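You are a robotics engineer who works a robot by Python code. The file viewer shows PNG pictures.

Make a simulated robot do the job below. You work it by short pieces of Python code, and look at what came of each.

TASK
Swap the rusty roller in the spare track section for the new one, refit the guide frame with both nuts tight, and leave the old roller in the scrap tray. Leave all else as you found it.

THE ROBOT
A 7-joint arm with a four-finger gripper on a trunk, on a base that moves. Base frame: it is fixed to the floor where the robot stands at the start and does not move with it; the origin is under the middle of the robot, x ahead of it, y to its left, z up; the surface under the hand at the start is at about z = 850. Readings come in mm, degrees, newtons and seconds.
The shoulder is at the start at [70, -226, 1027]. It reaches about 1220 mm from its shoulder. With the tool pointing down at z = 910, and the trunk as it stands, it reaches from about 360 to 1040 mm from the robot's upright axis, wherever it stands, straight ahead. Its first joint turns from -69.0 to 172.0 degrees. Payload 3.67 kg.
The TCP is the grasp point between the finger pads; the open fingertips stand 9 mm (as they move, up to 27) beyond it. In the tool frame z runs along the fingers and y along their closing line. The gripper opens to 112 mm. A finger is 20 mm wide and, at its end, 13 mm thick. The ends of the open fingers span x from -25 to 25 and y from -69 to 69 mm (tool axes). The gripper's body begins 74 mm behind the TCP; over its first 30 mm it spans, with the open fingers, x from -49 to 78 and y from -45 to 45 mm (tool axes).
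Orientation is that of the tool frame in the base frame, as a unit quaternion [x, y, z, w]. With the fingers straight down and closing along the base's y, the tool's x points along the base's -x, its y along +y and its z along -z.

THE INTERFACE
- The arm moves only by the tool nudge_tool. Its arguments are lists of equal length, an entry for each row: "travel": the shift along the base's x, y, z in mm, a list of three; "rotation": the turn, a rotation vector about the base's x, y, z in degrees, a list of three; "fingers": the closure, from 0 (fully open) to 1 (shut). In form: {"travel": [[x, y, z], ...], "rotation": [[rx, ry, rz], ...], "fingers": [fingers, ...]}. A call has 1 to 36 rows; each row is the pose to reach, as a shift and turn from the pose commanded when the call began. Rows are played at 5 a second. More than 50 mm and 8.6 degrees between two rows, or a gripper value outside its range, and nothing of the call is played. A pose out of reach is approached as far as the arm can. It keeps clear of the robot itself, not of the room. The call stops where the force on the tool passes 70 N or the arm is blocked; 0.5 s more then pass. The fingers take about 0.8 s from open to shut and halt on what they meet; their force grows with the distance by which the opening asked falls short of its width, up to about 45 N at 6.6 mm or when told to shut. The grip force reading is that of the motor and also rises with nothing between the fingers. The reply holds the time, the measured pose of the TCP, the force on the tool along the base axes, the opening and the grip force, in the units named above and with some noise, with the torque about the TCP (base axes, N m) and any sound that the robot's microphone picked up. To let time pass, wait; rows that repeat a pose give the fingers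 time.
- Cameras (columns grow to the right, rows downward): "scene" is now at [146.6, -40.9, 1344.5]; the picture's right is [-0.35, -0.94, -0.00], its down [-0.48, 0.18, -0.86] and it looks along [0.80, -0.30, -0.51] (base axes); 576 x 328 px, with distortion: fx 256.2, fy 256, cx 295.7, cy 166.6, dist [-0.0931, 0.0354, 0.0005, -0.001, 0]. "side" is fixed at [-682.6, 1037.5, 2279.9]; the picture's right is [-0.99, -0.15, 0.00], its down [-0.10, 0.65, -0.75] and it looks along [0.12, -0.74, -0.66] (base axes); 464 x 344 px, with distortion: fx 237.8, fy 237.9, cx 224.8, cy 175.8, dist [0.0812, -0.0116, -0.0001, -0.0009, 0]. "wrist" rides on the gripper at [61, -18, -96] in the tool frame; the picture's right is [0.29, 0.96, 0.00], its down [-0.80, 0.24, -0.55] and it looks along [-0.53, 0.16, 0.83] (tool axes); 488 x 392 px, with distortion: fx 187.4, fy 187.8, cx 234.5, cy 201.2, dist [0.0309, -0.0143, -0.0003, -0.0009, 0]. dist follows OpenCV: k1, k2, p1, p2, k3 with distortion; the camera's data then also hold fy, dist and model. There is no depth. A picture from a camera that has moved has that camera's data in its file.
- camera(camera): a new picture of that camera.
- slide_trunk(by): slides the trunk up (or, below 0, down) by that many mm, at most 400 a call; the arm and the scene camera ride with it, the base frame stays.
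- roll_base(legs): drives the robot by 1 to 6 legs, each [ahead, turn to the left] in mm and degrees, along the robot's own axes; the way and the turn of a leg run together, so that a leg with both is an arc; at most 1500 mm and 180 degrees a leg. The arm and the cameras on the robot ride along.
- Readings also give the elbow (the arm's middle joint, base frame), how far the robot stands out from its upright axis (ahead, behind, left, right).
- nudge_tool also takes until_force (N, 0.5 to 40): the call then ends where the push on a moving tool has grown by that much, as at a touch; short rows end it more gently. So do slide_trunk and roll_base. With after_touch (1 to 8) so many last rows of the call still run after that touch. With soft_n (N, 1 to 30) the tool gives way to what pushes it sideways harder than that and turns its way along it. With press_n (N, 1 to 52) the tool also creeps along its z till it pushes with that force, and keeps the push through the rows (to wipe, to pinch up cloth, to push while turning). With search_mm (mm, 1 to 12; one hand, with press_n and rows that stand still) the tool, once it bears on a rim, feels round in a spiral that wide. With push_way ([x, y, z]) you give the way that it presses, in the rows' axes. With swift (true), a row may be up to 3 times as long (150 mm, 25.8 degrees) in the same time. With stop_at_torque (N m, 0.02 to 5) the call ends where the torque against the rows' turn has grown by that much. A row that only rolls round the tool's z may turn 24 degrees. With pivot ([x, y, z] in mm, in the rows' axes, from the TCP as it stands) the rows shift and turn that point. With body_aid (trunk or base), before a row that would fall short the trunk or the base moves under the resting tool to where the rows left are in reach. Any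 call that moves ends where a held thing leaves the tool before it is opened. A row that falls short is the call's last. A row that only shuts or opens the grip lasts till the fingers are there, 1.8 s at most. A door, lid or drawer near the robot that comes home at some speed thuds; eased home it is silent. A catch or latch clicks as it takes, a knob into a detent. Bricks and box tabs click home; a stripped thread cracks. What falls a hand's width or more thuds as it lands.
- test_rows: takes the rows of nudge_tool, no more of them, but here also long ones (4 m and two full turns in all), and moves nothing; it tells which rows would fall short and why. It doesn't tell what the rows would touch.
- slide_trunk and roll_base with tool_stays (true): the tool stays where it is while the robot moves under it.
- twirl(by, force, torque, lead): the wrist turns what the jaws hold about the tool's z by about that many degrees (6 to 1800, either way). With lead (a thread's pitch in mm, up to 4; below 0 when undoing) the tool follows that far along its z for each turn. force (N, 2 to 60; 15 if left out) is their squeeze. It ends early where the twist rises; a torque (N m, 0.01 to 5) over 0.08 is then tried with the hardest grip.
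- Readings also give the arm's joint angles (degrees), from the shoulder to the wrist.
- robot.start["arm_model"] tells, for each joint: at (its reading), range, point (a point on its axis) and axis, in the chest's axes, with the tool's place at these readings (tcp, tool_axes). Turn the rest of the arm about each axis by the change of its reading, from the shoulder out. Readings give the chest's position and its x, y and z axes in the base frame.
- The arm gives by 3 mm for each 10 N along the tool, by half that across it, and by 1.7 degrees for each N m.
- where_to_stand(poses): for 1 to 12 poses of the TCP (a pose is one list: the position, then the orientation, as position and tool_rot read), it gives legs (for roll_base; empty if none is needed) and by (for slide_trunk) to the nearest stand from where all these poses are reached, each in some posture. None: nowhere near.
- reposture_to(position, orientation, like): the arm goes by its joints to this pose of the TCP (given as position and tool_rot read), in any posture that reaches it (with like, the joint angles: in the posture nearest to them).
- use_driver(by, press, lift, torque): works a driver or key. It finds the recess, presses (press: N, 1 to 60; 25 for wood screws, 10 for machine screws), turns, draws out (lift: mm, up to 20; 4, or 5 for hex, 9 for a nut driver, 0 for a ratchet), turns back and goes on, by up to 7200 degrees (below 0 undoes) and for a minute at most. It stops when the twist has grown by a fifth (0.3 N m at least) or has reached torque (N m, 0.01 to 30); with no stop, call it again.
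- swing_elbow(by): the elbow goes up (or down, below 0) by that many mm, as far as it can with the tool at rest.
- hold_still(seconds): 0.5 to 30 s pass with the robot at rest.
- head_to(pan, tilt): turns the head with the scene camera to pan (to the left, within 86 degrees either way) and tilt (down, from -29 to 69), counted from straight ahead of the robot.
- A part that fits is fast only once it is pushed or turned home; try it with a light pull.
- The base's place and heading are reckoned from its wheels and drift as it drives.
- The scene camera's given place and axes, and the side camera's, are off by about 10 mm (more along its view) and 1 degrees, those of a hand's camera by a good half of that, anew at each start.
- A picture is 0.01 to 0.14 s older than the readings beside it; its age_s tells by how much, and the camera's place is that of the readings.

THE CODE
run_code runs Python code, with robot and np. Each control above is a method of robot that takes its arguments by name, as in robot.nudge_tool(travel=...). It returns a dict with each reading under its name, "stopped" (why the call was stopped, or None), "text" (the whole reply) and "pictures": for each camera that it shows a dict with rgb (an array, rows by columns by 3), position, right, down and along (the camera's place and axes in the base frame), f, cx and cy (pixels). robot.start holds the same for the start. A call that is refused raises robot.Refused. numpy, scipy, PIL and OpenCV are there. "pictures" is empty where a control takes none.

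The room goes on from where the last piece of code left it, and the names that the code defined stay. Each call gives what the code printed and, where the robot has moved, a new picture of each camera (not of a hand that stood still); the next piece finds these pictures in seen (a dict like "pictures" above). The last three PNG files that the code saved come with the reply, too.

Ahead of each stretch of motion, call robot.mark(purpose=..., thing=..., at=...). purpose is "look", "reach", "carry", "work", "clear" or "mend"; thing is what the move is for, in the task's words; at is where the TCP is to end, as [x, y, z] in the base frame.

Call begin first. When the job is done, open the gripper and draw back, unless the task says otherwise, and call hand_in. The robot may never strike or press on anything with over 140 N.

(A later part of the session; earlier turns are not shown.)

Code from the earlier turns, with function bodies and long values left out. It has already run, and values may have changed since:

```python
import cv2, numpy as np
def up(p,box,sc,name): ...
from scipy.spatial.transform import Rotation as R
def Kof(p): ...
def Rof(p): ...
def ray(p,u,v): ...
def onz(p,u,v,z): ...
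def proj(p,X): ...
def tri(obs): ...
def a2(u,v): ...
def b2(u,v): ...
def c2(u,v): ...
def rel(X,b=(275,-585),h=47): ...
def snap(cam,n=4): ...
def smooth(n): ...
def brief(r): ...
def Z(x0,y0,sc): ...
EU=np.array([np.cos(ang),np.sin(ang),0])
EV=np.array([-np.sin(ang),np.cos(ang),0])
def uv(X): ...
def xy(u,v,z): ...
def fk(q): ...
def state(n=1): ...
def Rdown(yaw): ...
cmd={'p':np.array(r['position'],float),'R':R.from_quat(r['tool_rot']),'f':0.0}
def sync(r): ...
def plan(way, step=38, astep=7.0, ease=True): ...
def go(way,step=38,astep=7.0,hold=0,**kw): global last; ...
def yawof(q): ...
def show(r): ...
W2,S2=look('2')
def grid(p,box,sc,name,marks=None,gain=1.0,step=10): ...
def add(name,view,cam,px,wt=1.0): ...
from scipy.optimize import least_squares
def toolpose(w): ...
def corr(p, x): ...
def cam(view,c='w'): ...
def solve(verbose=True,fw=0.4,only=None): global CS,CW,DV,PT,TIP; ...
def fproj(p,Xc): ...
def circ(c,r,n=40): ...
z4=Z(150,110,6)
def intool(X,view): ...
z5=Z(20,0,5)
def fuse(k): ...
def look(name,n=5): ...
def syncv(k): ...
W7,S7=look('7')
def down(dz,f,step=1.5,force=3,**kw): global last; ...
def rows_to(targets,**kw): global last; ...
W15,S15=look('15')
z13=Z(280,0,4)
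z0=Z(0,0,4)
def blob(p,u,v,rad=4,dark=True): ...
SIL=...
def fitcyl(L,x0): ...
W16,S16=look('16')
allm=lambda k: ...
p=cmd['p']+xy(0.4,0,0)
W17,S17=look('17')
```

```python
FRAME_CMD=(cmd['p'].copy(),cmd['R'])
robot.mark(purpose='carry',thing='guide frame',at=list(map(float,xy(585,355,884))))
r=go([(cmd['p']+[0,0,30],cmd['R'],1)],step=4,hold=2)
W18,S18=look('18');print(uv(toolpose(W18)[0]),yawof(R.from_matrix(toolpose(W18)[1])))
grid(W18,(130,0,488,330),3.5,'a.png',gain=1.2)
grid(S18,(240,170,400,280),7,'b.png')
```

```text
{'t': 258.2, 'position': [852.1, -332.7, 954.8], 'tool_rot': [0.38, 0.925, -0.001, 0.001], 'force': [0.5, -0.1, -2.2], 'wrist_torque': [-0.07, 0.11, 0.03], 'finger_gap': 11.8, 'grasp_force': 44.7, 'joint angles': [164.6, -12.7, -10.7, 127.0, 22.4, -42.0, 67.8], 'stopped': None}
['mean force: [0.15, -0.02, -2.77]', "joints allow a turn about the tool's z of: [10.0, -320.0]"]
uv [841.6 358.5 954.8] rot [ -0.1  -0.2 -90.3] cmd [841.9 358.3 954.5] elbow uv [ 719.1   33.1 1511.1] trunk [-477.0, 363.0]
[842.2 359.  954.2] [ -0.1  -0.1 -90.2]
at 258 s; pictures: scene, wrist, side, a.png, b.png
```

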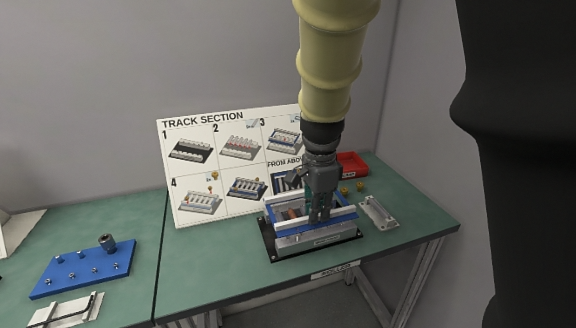

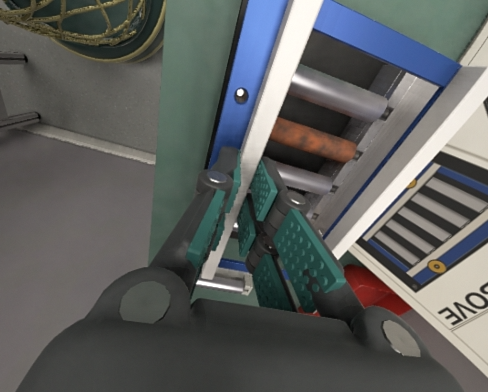

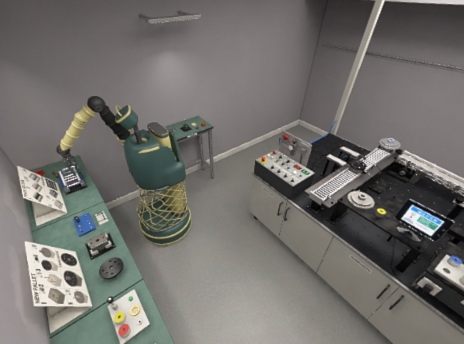

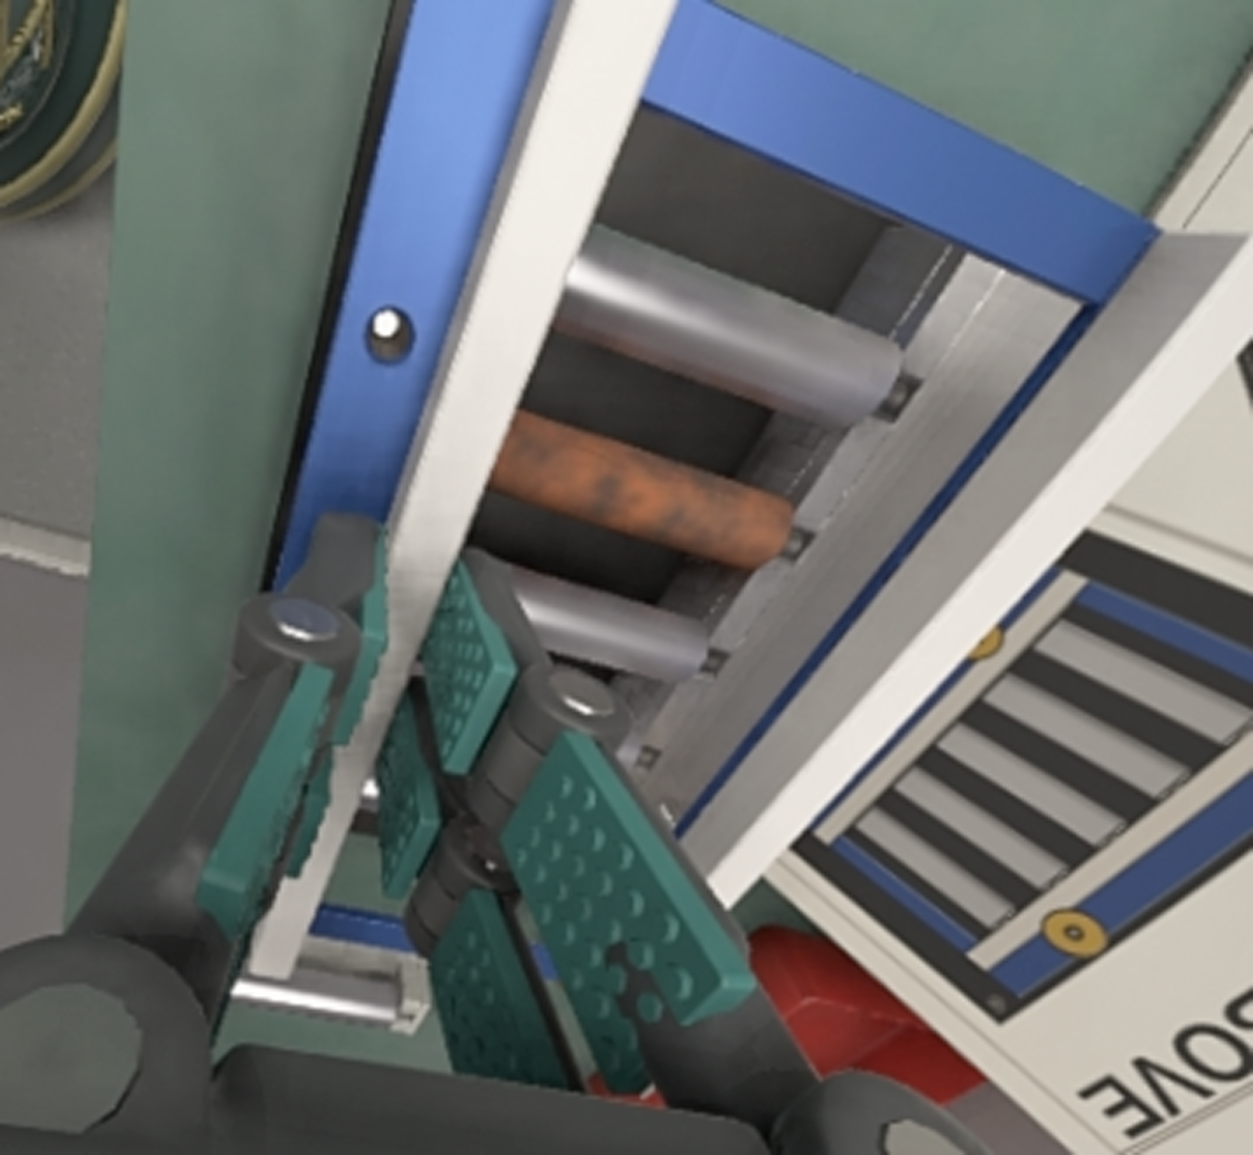

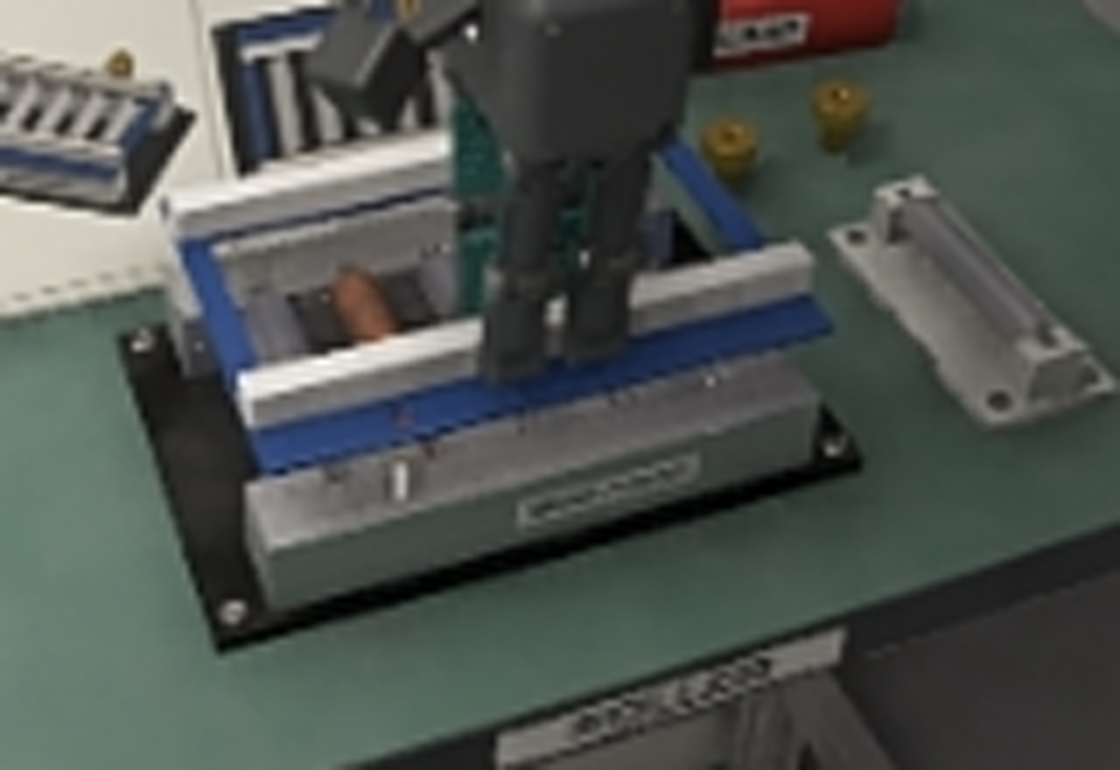

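```python
cs=cam('1','s')
for n,a in [('card foot L',(176,227)),('bench joint',(155,320)),('bench joint',(163,230)),('blue plate',(135,240)),('blue plate',(128,275)),('front edge',(230,296))]: print(n,uv(onz(cs,*a,850)))
Rf=cmd['R']
way=[(xy(825,357,960),Rf,1),(xy(610,352,958),Rf,1),(xy(588,352,940),Rf,1),(xy(588,352,895),Rf,1)]
tr,ro,fi=plan(way,step=22)
t=robot.test_rows(travel=tr,rotation=ro,fingers=fi);print(t['text'])
if 'every row' in t['text']:
    r=go(way,step=22)
    W19,S19=look('19')
    grid(S19,(140,170,400,320),4.5,'b.png')
```

```text
card foot L [498.7 527.3 850. ]
bench joint [470.1 268.3 850. ]
bench joint [464.6 526.2 850. ]
blue plate [395.6 510.  850. ]
blue plate [398.9 397.3 850. ]
front edge [616.2 274.5 850. ]
every row is in reach
{'t': 261.9, 'position': [667.8, -161.6, 895.3], 'tool_rot': [0.38, 0.925, -0.001, 0.001], 'force': [0.0, 0.5, -2.7], 'wrist_torque': [-0.07, 0.09, 0.0], 'finger_gap': 11.8, 'grasp_force': 44.7, 'joint angles': [159.1, -11.2, 22.2, 121.9, 3.1, -34.7, 114.2], 'stopped': None}
["joints allow a turn about the tool's z of: [20.0, -350.0]"]
uv [590.2 351.8 895.3] rot [ -0.1  -0.2 -90.3] cmd [588. 352. 895.] elbow uv [ 711.7   74.2 1489.1] trunk [-477.0, 363.0]
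at 262 s; pictures: scene, wrist, side, b.png
```

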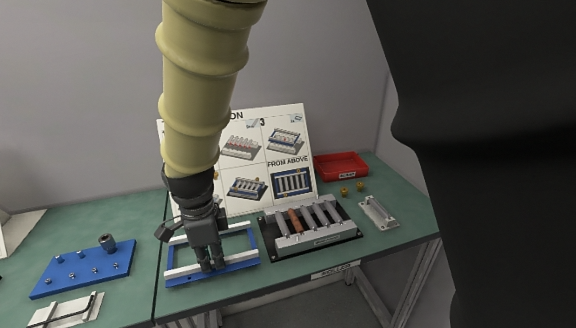

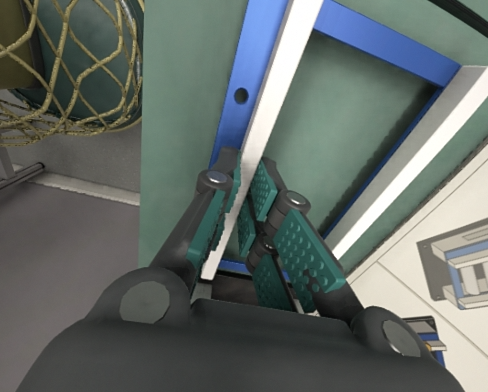

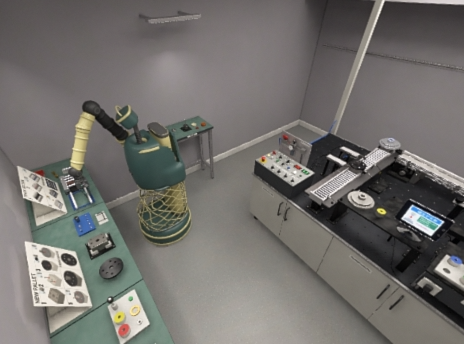

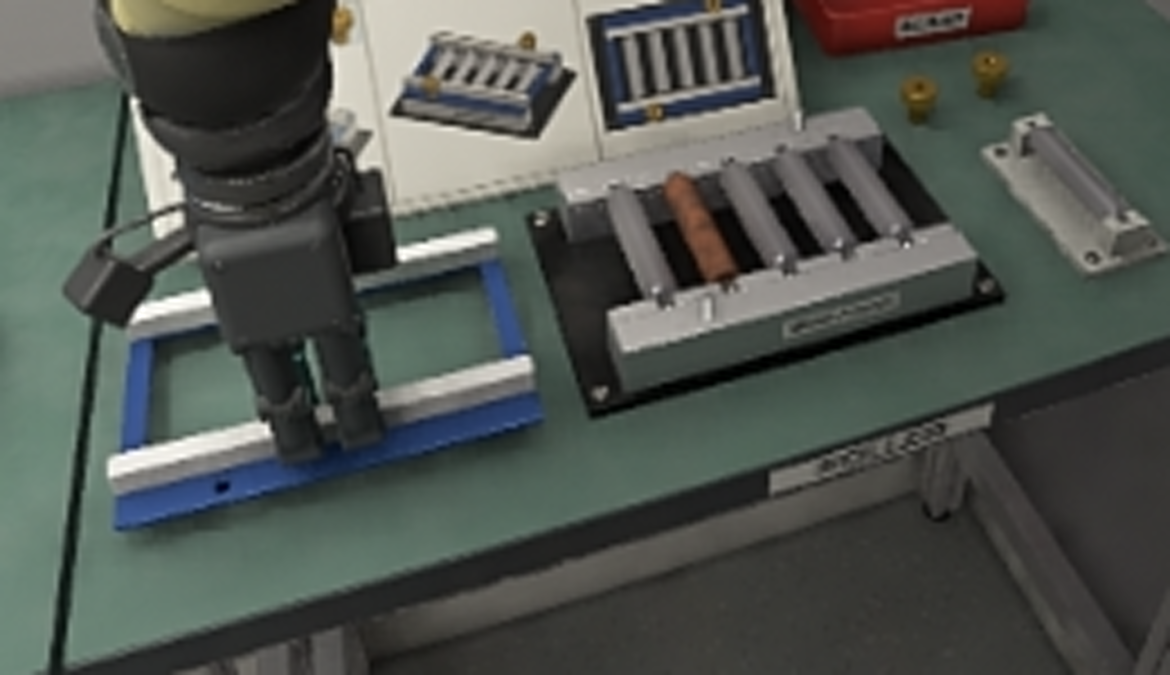

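```python
r=down(18,1.0,force=4)
W20,S20=look('20');print(uv(toolpose(W20)[0]),yawof(R.from_matrix(toolpose(W20)[1])))
if r['stopped']:
    robot.mark(purpose='clear',thing='guide frame',at=list(map(float,cmd['p'])))
    r=robot.nudge_tool(travel=[[0,0,0]]*3,rotation=[[0,0,0]]*3,fingers=[0.92,0.85,0.76]);cmd['f']=0.76;last=r;show(r)
    W21,S21=look('21');print(uv(toolpose(W21)[0]),yawof(R.from_matrix(toolpose(W21)[1])))
    FRAME_DOWN=(cmd['p'].copy(),cmd['R'])
    grid(W21,(130,0,488,330),3.5,'a.png',gain=1.2)
```

```text
{'t': 264.4, 'position': [667.4, -160.3, 883.3], 'tool_rot': [0.38, 0.925, 0.001, 0.002], 'force': [0.5, -0.9, -2.6], 'wrist_torque': [-0.02, 0.11, 0.0], 'finger_gap': 11.8, 'grasp_force': 44.6, 'joint angles': [158.0, -11.3, 22.3, 122.1, 2.2, -33.3, 115.1], 'stopped': "stopped in row 10: the force on the tool changed by as much as was asked; the commanded pose now lies on the row's line, as far along as the tool got"}
["joints allow a turn about the tool's z of: [20.0, -350.0]", "stopped in row 10: the force on the tool changed by as much as was asked; the commanded pose now lies on the row's line, as far along as the tool got"]
uv [589.  352.4 883.3] rot [  0.2  -0.2 -90.3] cmd [588.  352.  883.3] elbow uv [ 713.8   82.2 1488. ] trunk [-477.0, 363.0]
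[589.4 352.3 883.3] [  0.2  -0.2 -90.2]
{'t': 265.8, 'position': [666.9, -159.6, 883.7], 'tool_rot': [0.38, 0.925, 0.0, 0.002], 'force': [-0.9, 0.0, -0.2], 'wrist_torque': [0.0, -0.02, -0.02], 'finger_gap': 27.0, 'grasp_force': 0.0, 'joint angles': [157.9, -11.3, 22.3, 122.0, 2.3, -33.4, 115.1], 'stopped': None}
['mean force: [0.06, 0.03, -0.39]', "joints allow a turn about the tool's z of: [20.0, -350.0]"]
uv [588.1 352.6 883.7] rot [  0.1  -0.2 -90.3] cmd [588.  352.  883.3] elbow uv [ 713.2   87.9 1486.7] trunk [-477.0, 363.0]
[589.1 352.9 883.5] [  0.1  -0.2 -90.2]
at 266 s; pictures: scene, wrist, side, a.png
```

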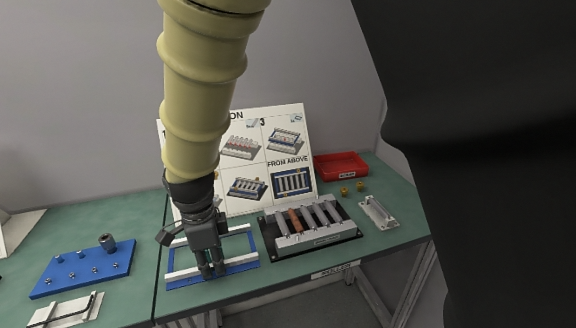

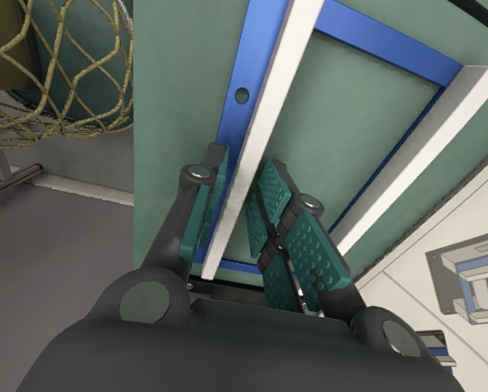

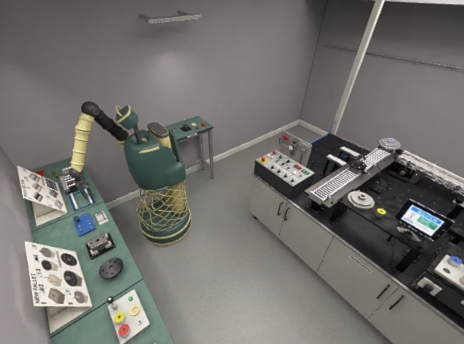

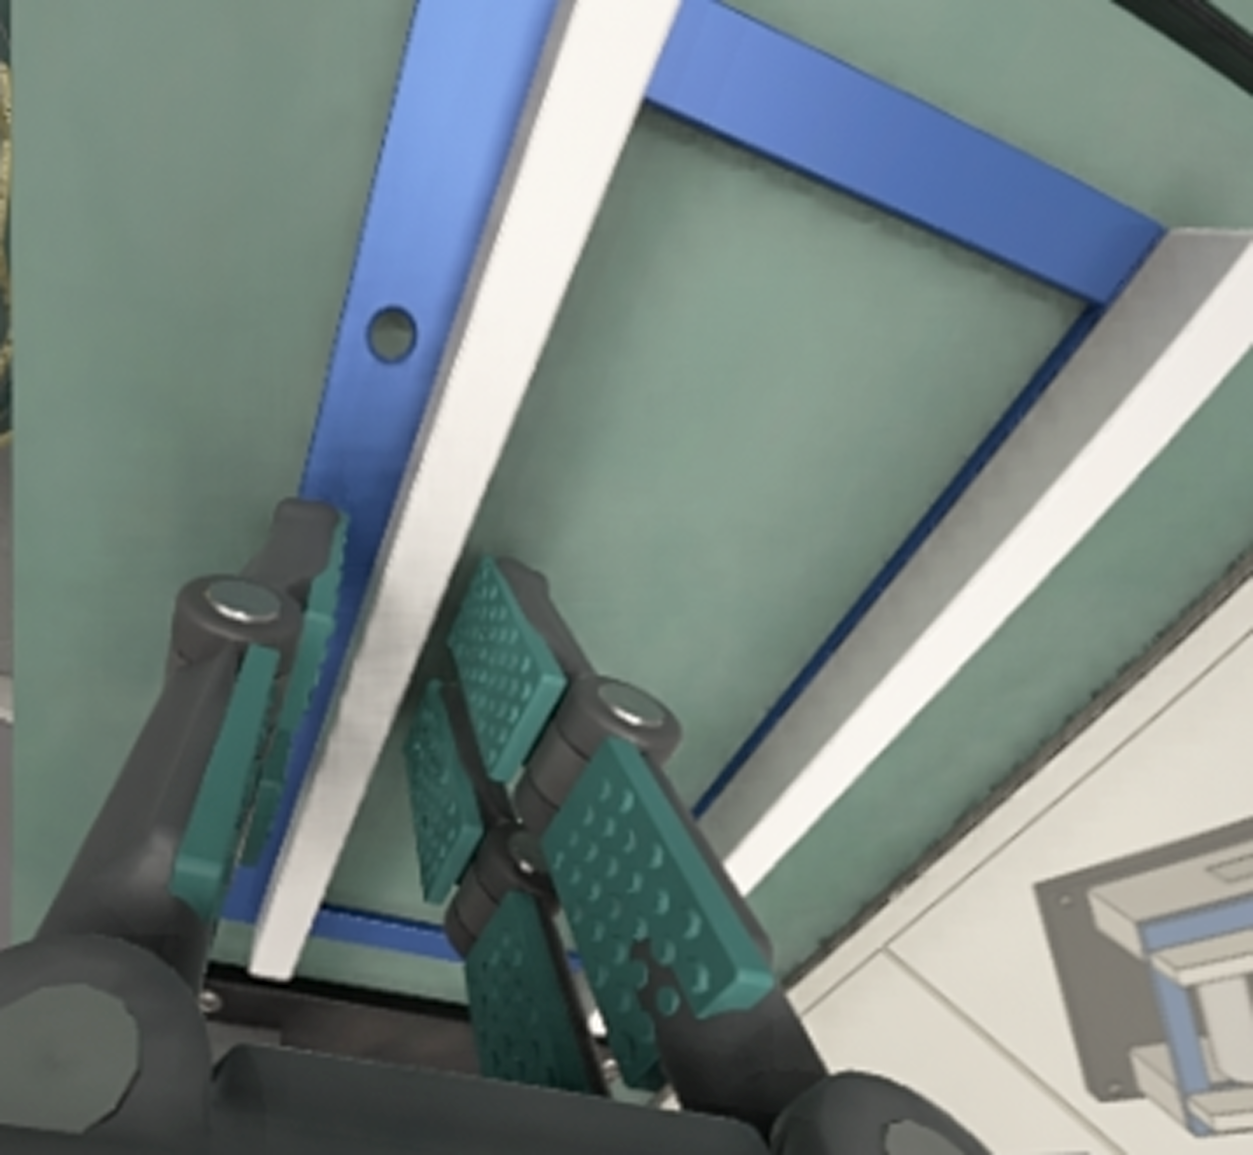

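```python
robot.mark(purpose='reach',thing='rusty roller',at=list(map(float,xy(805.6,409.3,908))))
r=go([(xy(588,352,915),Rdown(-89),0.76),(xy(620,360,955),Rdown(-72),0.76),(xy(780,403,958),Rdown(-10),0.785),(xy(805.6,409,945),Rdown(-0.1),0.785),(xy(805.6,409,930),Rdown(-0.1),0.785)],step=24,astep=6.8,hold=1)
W22,S22=look('22');print(uv(toolpose(W22)[0]),yawof(R.from_matrix(toolpose(W22)[1])))
def line(a,b,n=20): return np.linspace(a,b,n)
def cylsil(c,u,z,rr,v0,v1,k=0):
    # outline of a cylinder along v as camera c sees it
    o=uv(c['position']);out=[]
    d=np.array([u-o[0],z-o[2]]);L=np.linalg.norm(d);d/=L;n=np.array([-d[1],d[0]])
    for sg in(1,-1):
        t=-d*rr*rr/L+sg*n*rr*np.sqrt(1-(rr/L)**2)
        out.append(proj(c,line(xy(u+t[0]+k*(v0-v1)/2,v0,z+t[1]),xy(u+t[0]+k*(v1-v0)/2,v1,z+t[1]))))
    a=np.linspace(0,2*np.pi,30)
    for v,kk in((v0,k*(v0-v1)/2),(v1,k*(v1-v0)/2)): out.append(proj(c,[xy(u+kk+rr*np.cos(t),v,z+rr*np.sin(t)) for t in a]))
    return out
m=allm('22')
for u in(769.6,805.6,841.6): m+=cylsil(cam('22'),u,885.5,9.3,366,452.6)
grid(W22,(90,10,400,290),4,'a.png',m,gain=1.2)
grid(W22,(90,10,400,290),4,'b.png',gain=1.2)
```

```text
{'t': 269.9, 'position': [861.9, -271.1, 929.5], 'tool_rot': [-0.386, 0.922, -0.001, -0.002], 'force': [-1.2, 0.5, -0.3], 'wrist_torque': [0.01, -0.02, -0.02], 'finger_gap': 23.9, 'grasp_force': 0.0, 'joint angles': [155.0, 25.0, 19.3, 120.9, -41.4, -49.1, 40.9], 'stopped': None}
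["joints allow a turn about the tool's z of: [180.0, -230.0]"]
uv [805.5 409.3 929.5] rot [-0.2  0.2 -0.2] cmd [805.6 409.  930. ] elbow uv [1035.2  105.1 1446.7] trunk [-477.0, 363.0]
[804.5 409.5 929.5] [-0.2  0.2 -0.2]
at 270 s; pictures: scene, wrist, side, a.png, b.png
```

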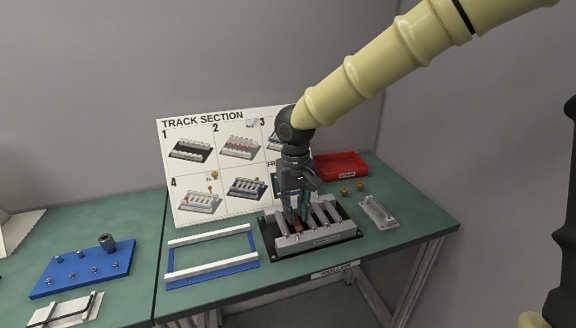

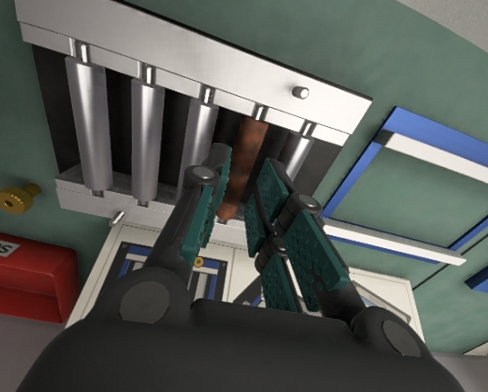

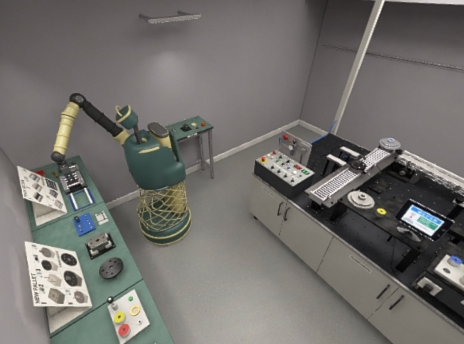

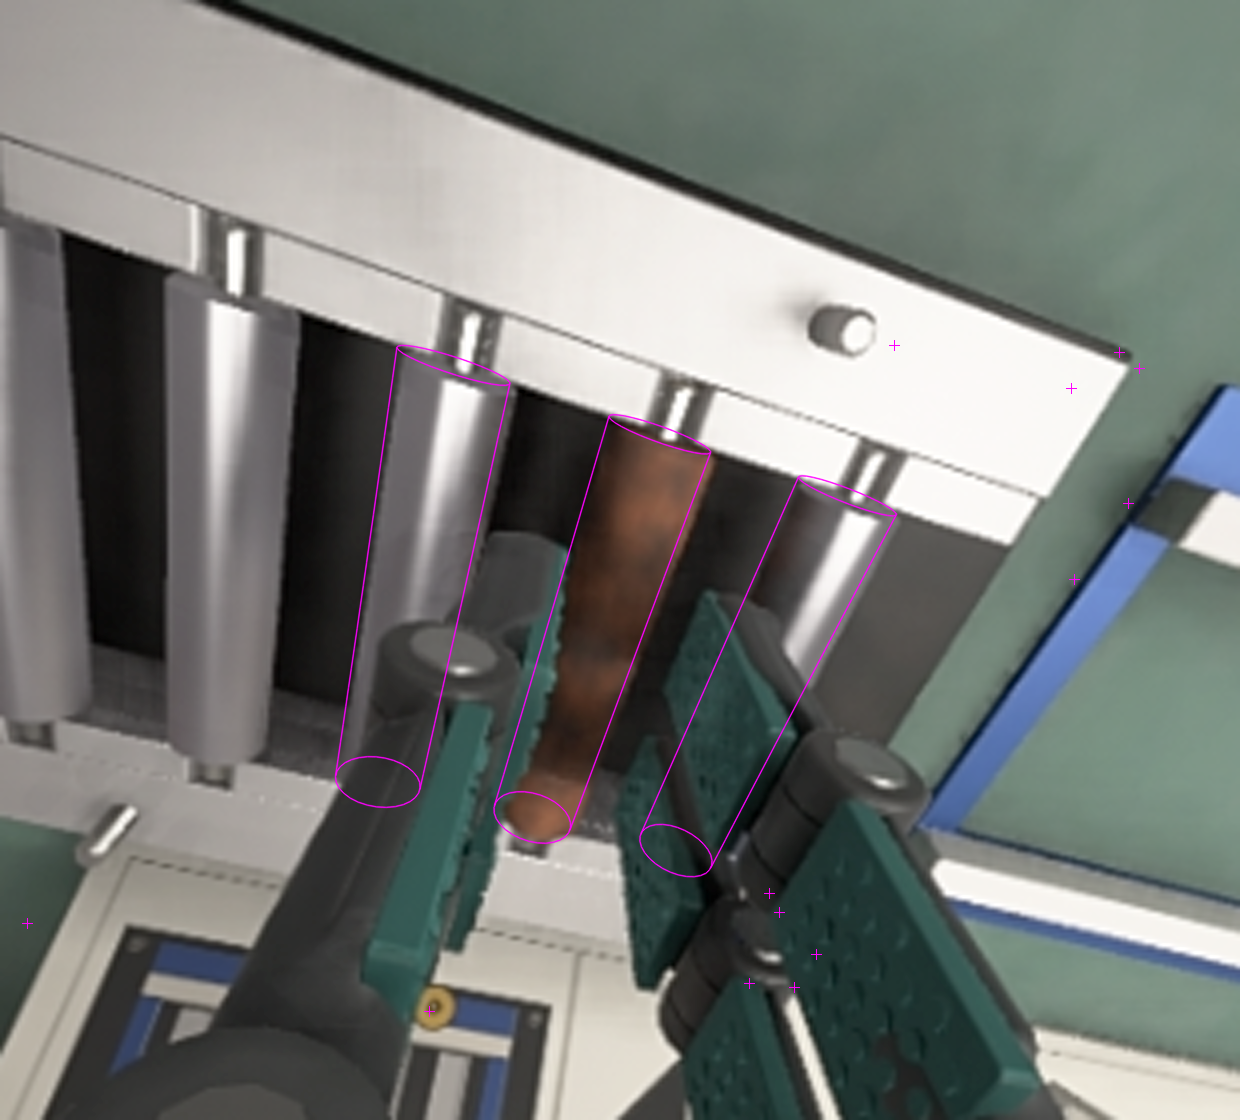

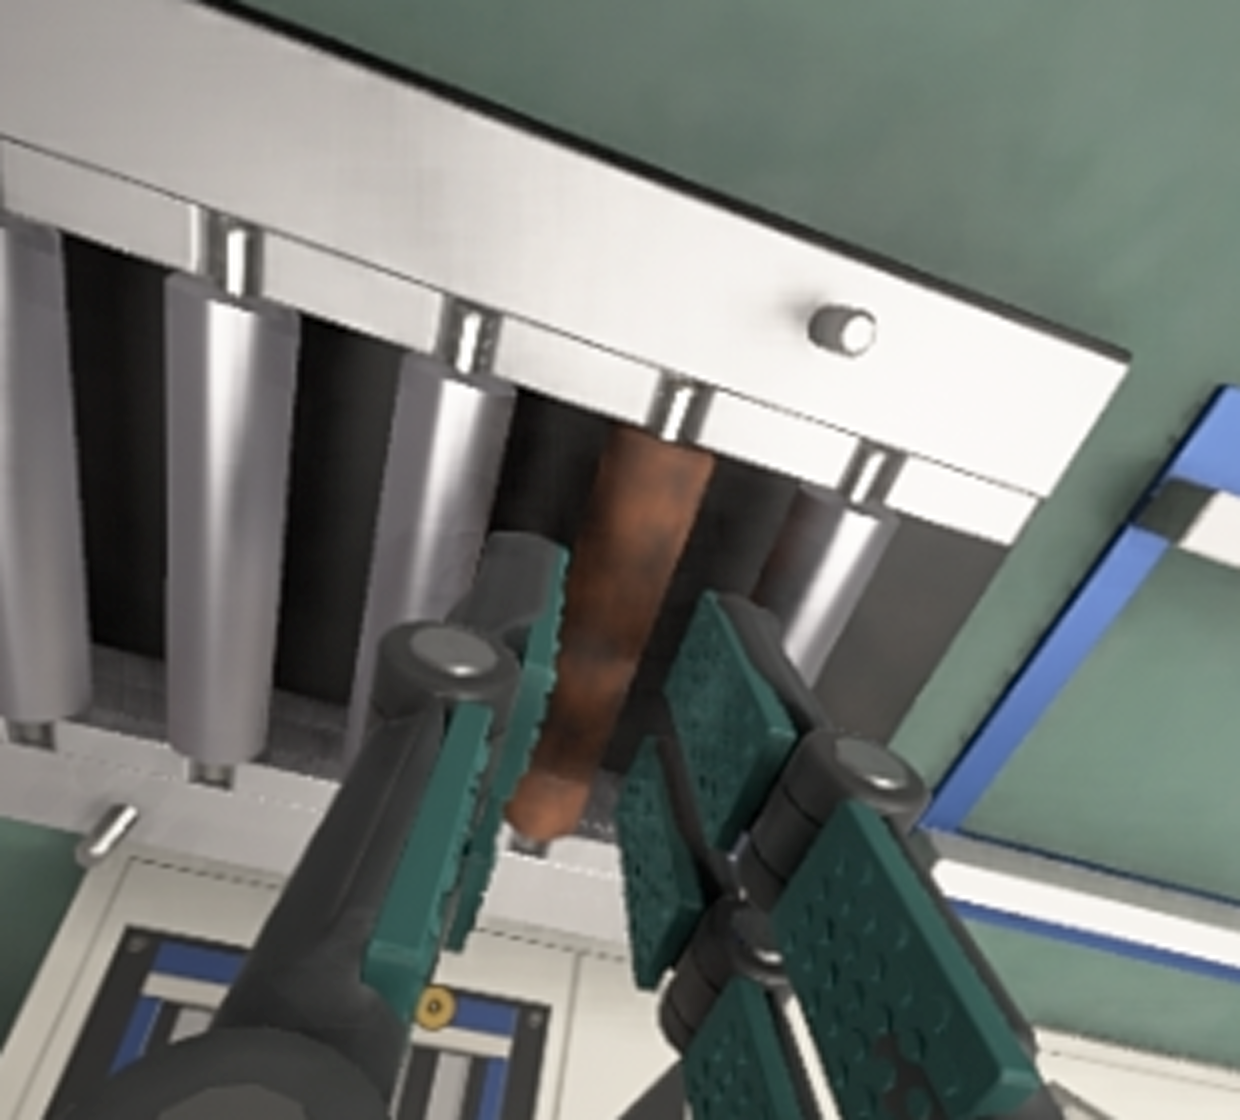

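```python
r=down(21.5,0.785,step=4,force=6)
W23,S23=look('23');print(uv(toolpose(W23)[0]))
if not r['stopped']:
    r=robot.nudge_tool(travel=[[0,0,0]]*3,rotation=[[0,0,0]]*3,fingers=[0.9,1,1]);cmd['f']=1;last=r;show(r)
    W24,S24=look('24');print(uv(toolpose(W24)[0]),yawof(R.from_matrix(toolpose(W24)[1])))
    grid(W24,(90,10,400,290),4,'b.png',gain=1.2)
```

```text
{'t': 271.5, 'position': [862.5, -271.3, 908.3], 'tool_rot': [-0.386, 0.922, -0.001, -0.002], 'force': [0.4, 0.1, 0.2], 'wrist_torque': [0.0, 0.0, 0.04], 'finger_gap': 23.9, 'grasp_force': 0.1, 'joint angles': [153.2, 24.7, 18.9, 121.5, -43.1, -47.0, 42.1], 'stopped': None}
["joints allow a turn about the tool's z of: [180.0, -230.0]"]
uv [806.1 409.6 908.3] rot [-0.2  0.2 -0.2] cmd [805.6 409.  908.5] elbow uv [1033.7  118.4 1438.3] trunk [-477.0, 363.0]
[805.8 409.5 908.7]
{'t': 272.5, 'position': [862.4, -271.3, 908.1], 'tool_rot': [-0.386, 0.922, 0.0, -0.002], 'force': [-1.7, 1.2, 0.3], 'wrist_torque': [0.05, 0.02, -0.02], 'finger_gap': 19.1, 'grasp_force': 44.3, 'joint angles': [153.2, 24.9, 18.9, 121.5, -43.1, -47.0, 42.0], 'stopped': None}
['mean force: [-1.04, 0.6, 0.07]', "joints allow a turn about the tool's z of: [180.0, -230.0]"]
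uv [806.  409.6 908.1] rot [-0.1  0.2 -0.2] cmd [805.6 409.  908.5] elbow uv [1035.9  119.2 1439.8] trunk [-477.0, 363.0]
[806.  409.8 908.5] [-0.1  0.2 -0.1]
at 273 s; pictures: scene, wrist, side, b.png
```

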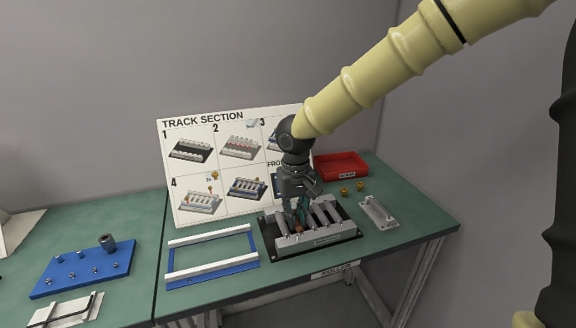

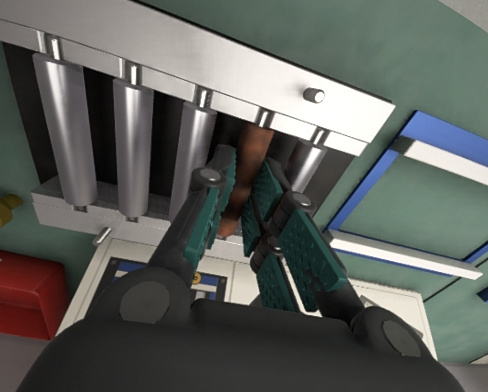

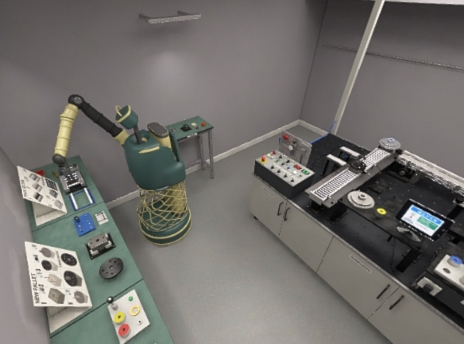

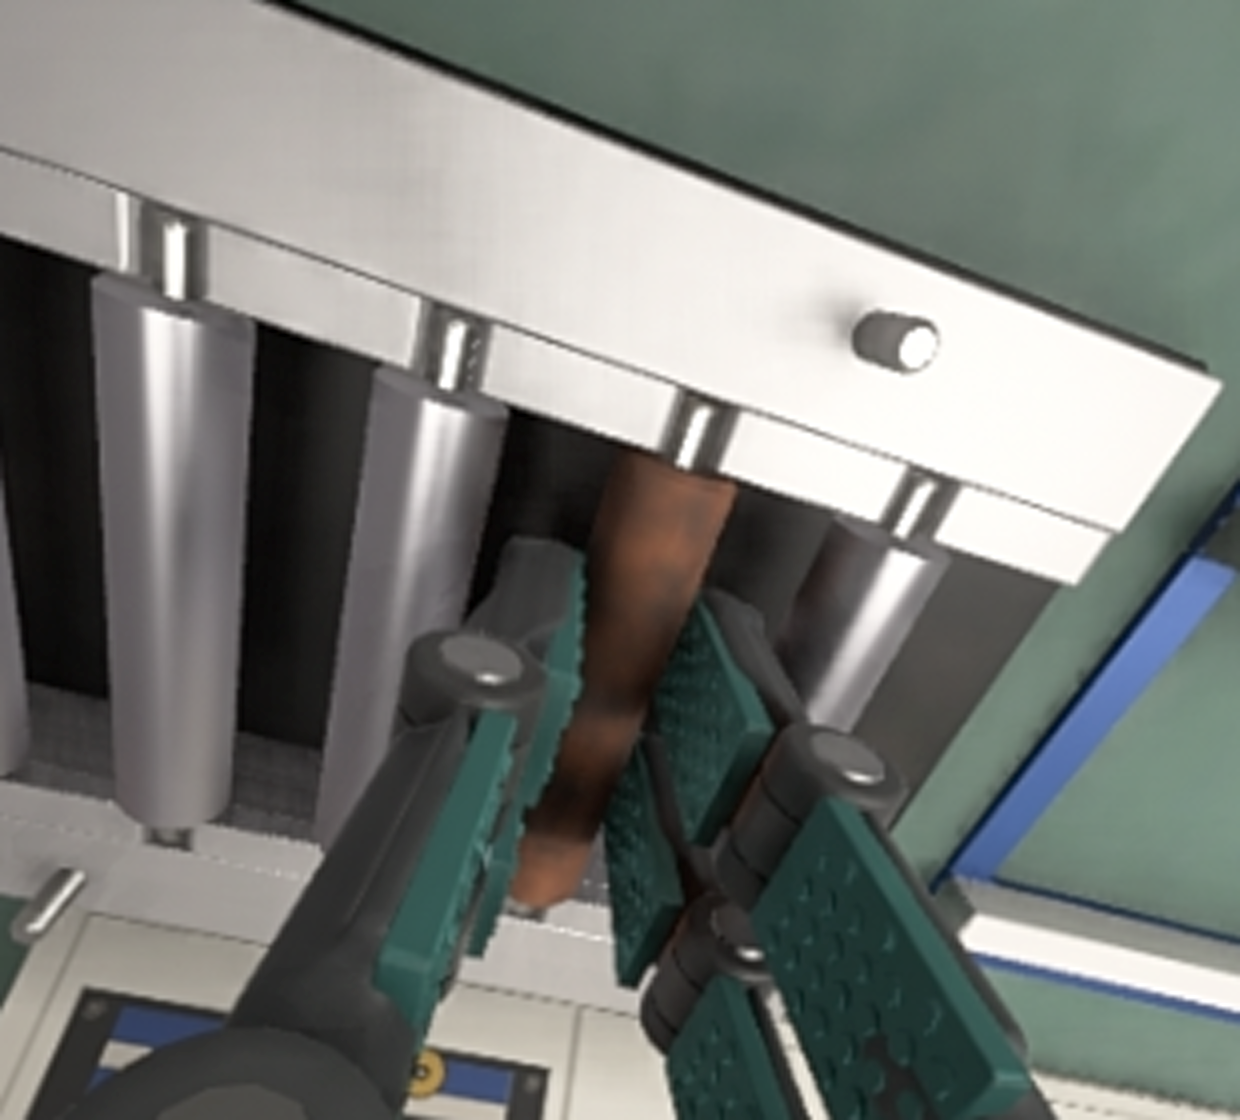

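```python
ROLL_SLOT=(cmd['p'].copy(),cmd['R'])
grid(W2,(0,195,125,300),8,'a.png',gain=1.4)
grid(S19,(300,135,400,205),11,'b.png',gain=1.3)
grid(W7,(0,110,230,310),5,'c.png',gain=1.3)
cs=cam('1','s')
A,B=PT['cardnutA'],PT['cardnutB'];nrm=np.cross(EU,B-A);nrm/=np.linalg.norm(nrm)
for px in[(303.5,103),(317,190)]:
    d=ray(cs,*px);o=cs['position'];print('card edge',uv(o+d*((A-o)@nrm)/(d@nrm)))
print(uv(onz(cam('12'),*z4(766,120),850)))
```

```text
card edge [ 922.3  664.2 1111.2]
card edge [918.6 527.7 875.2]
[918.8 515.  850. ]
at 273 s; pictures: a.png, b.png, c.png
```

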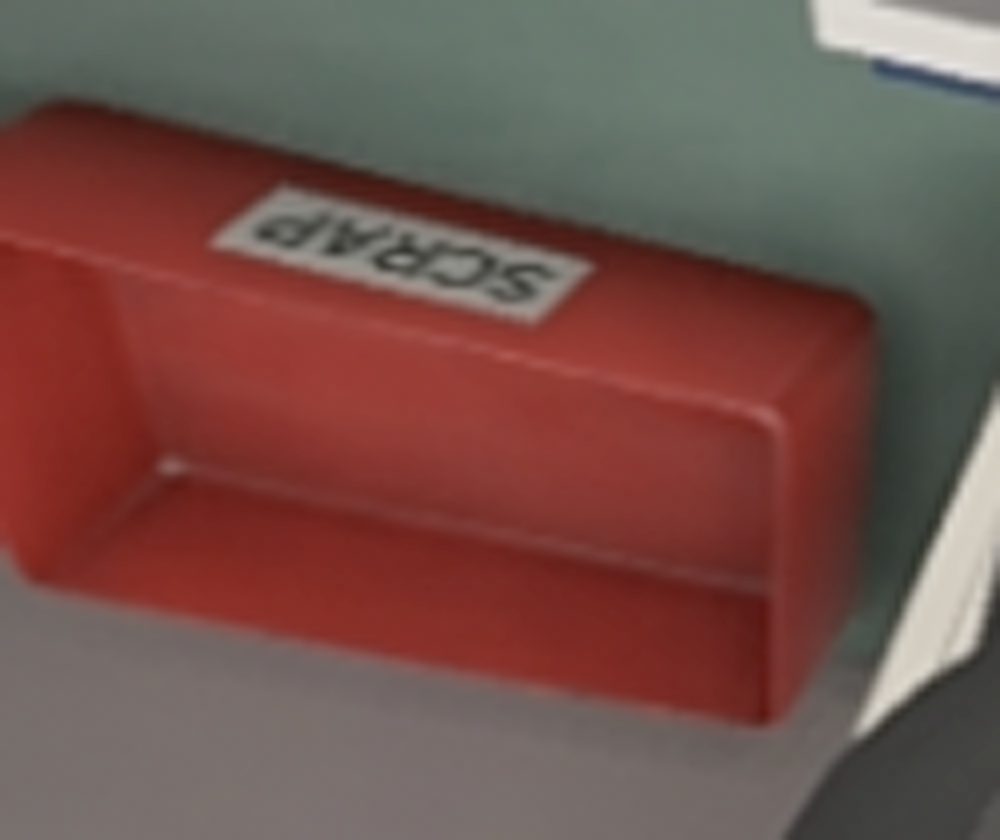

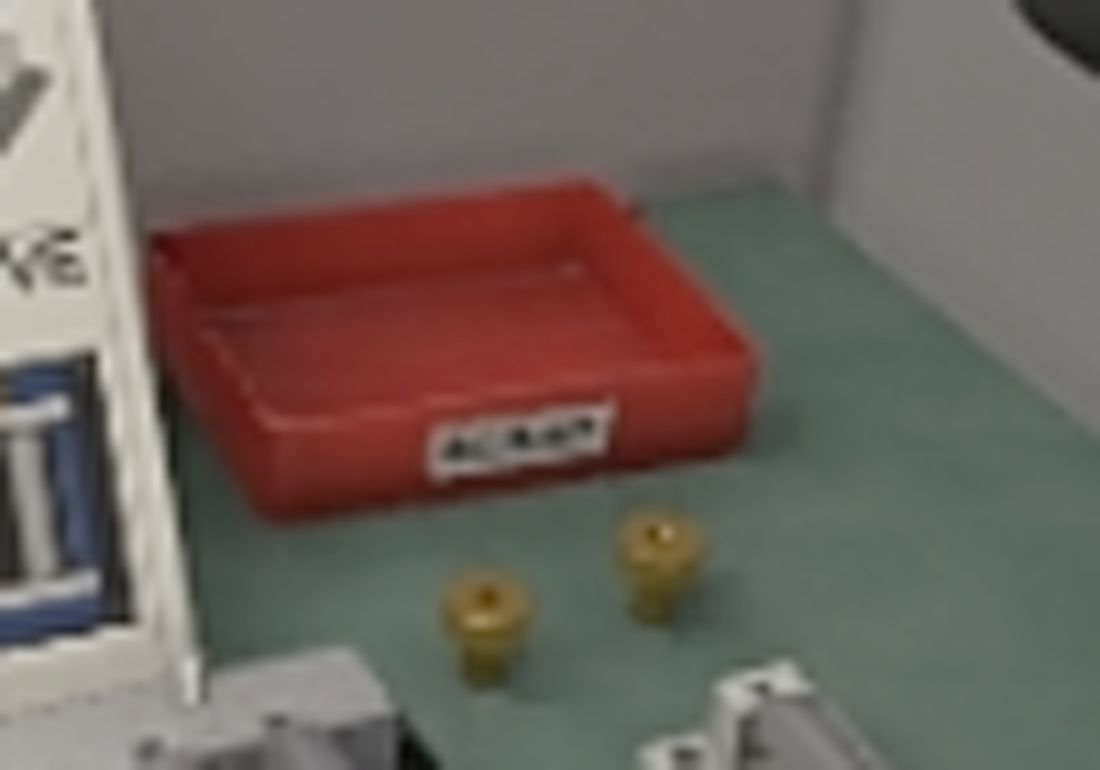

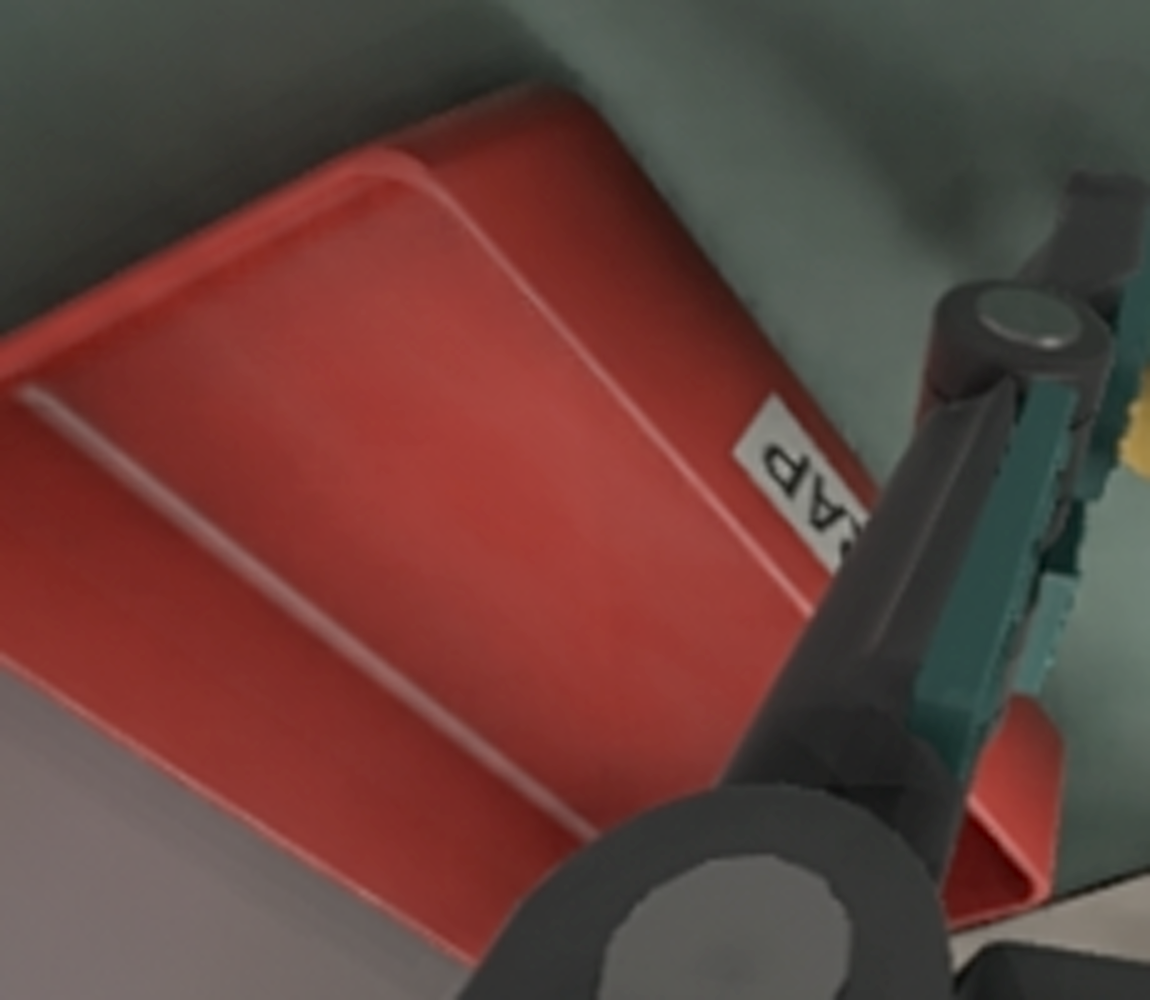

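```python
t2=Z(0,195,8);ts=Z(300,135,11);t7=Z(0,110,5)
for n,o in {'FL':[(cam('2'),*t2(778,414)),(cam('19','s'),*ts(272,420)),(cam('7'),*t7(1040,893))],'FR':[(cam('19','s'),*ts(755,355)),(cam('7'),*t7(395,158))],'BL':[(cam('2'),*t2(772,722)),(cam('19','s'),*ts(150,237))],'BR':[(cam('2'),*t2(25,578)),(cam('19','s'),*ts(590,177))]}.items():
    X,e=tri(o);print(n,uv(X),e)
robot.mark(purpose='carry',thing='rusty roller',at=list(map(float,xy(1055,645,886))))
r=go([(cmd['p']+[0,0,26],cmd['R'],1)],step=6,hold=1)
W25,S25=look('25');print(uv(toolpose(W25)[0]),yawof(R.from_matrix(toolpose(W25)[1])))
grid(W25,(90,10,400,290),4,'b.png',gain=1.2)
```

```text
FL [973.3 593.7 888.4] [array([0.1, 0.7]), array([0.2, 0.3]), array([-0. ,  0.1])]
FR [1137.2  581.   886.5] [array([0.1, 0.2]), array([-0.6,  1.1])]
BL [989.3 729.5 880.9] [array([ 0.5, -0.2]), array([ 0.2, -0.2])]
BR [1137.4  688.4  897.5] [array([-0.1,  0.5]), array([0.1, 0.2])]
{'t': 273.9, 'position': [862.4, -271.5, 935.5], 'tool_rot': [-0.386, 0.922, 0.001, -0.001], 'force': [0.4, -0.6, -1.0], 'wrist_torque': [0.0, -0.02, 0.02], 'finger_gap': 19.1, 'grasp_force': 44.0, 'joint angles': [155.4, 25.3, 19.5, 120.8, -41.3, -49.7, 40.8], 'stopped': None}
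["joints allow a turn about the tool's z of: [180.0, -230.0]"]
uv [806.1 409.4 935.5] rot [ 0.1  0.2 -0.2] cmd [805.6 409.  934.5] elbow uv [1037.   102.4 1445.2] trunk [-477.0, 363.0]
[806.2 409.  935.4] [-0.1  0.1 -0.2]
at 274 s; pictures: scene, wrist, side, b.png
```

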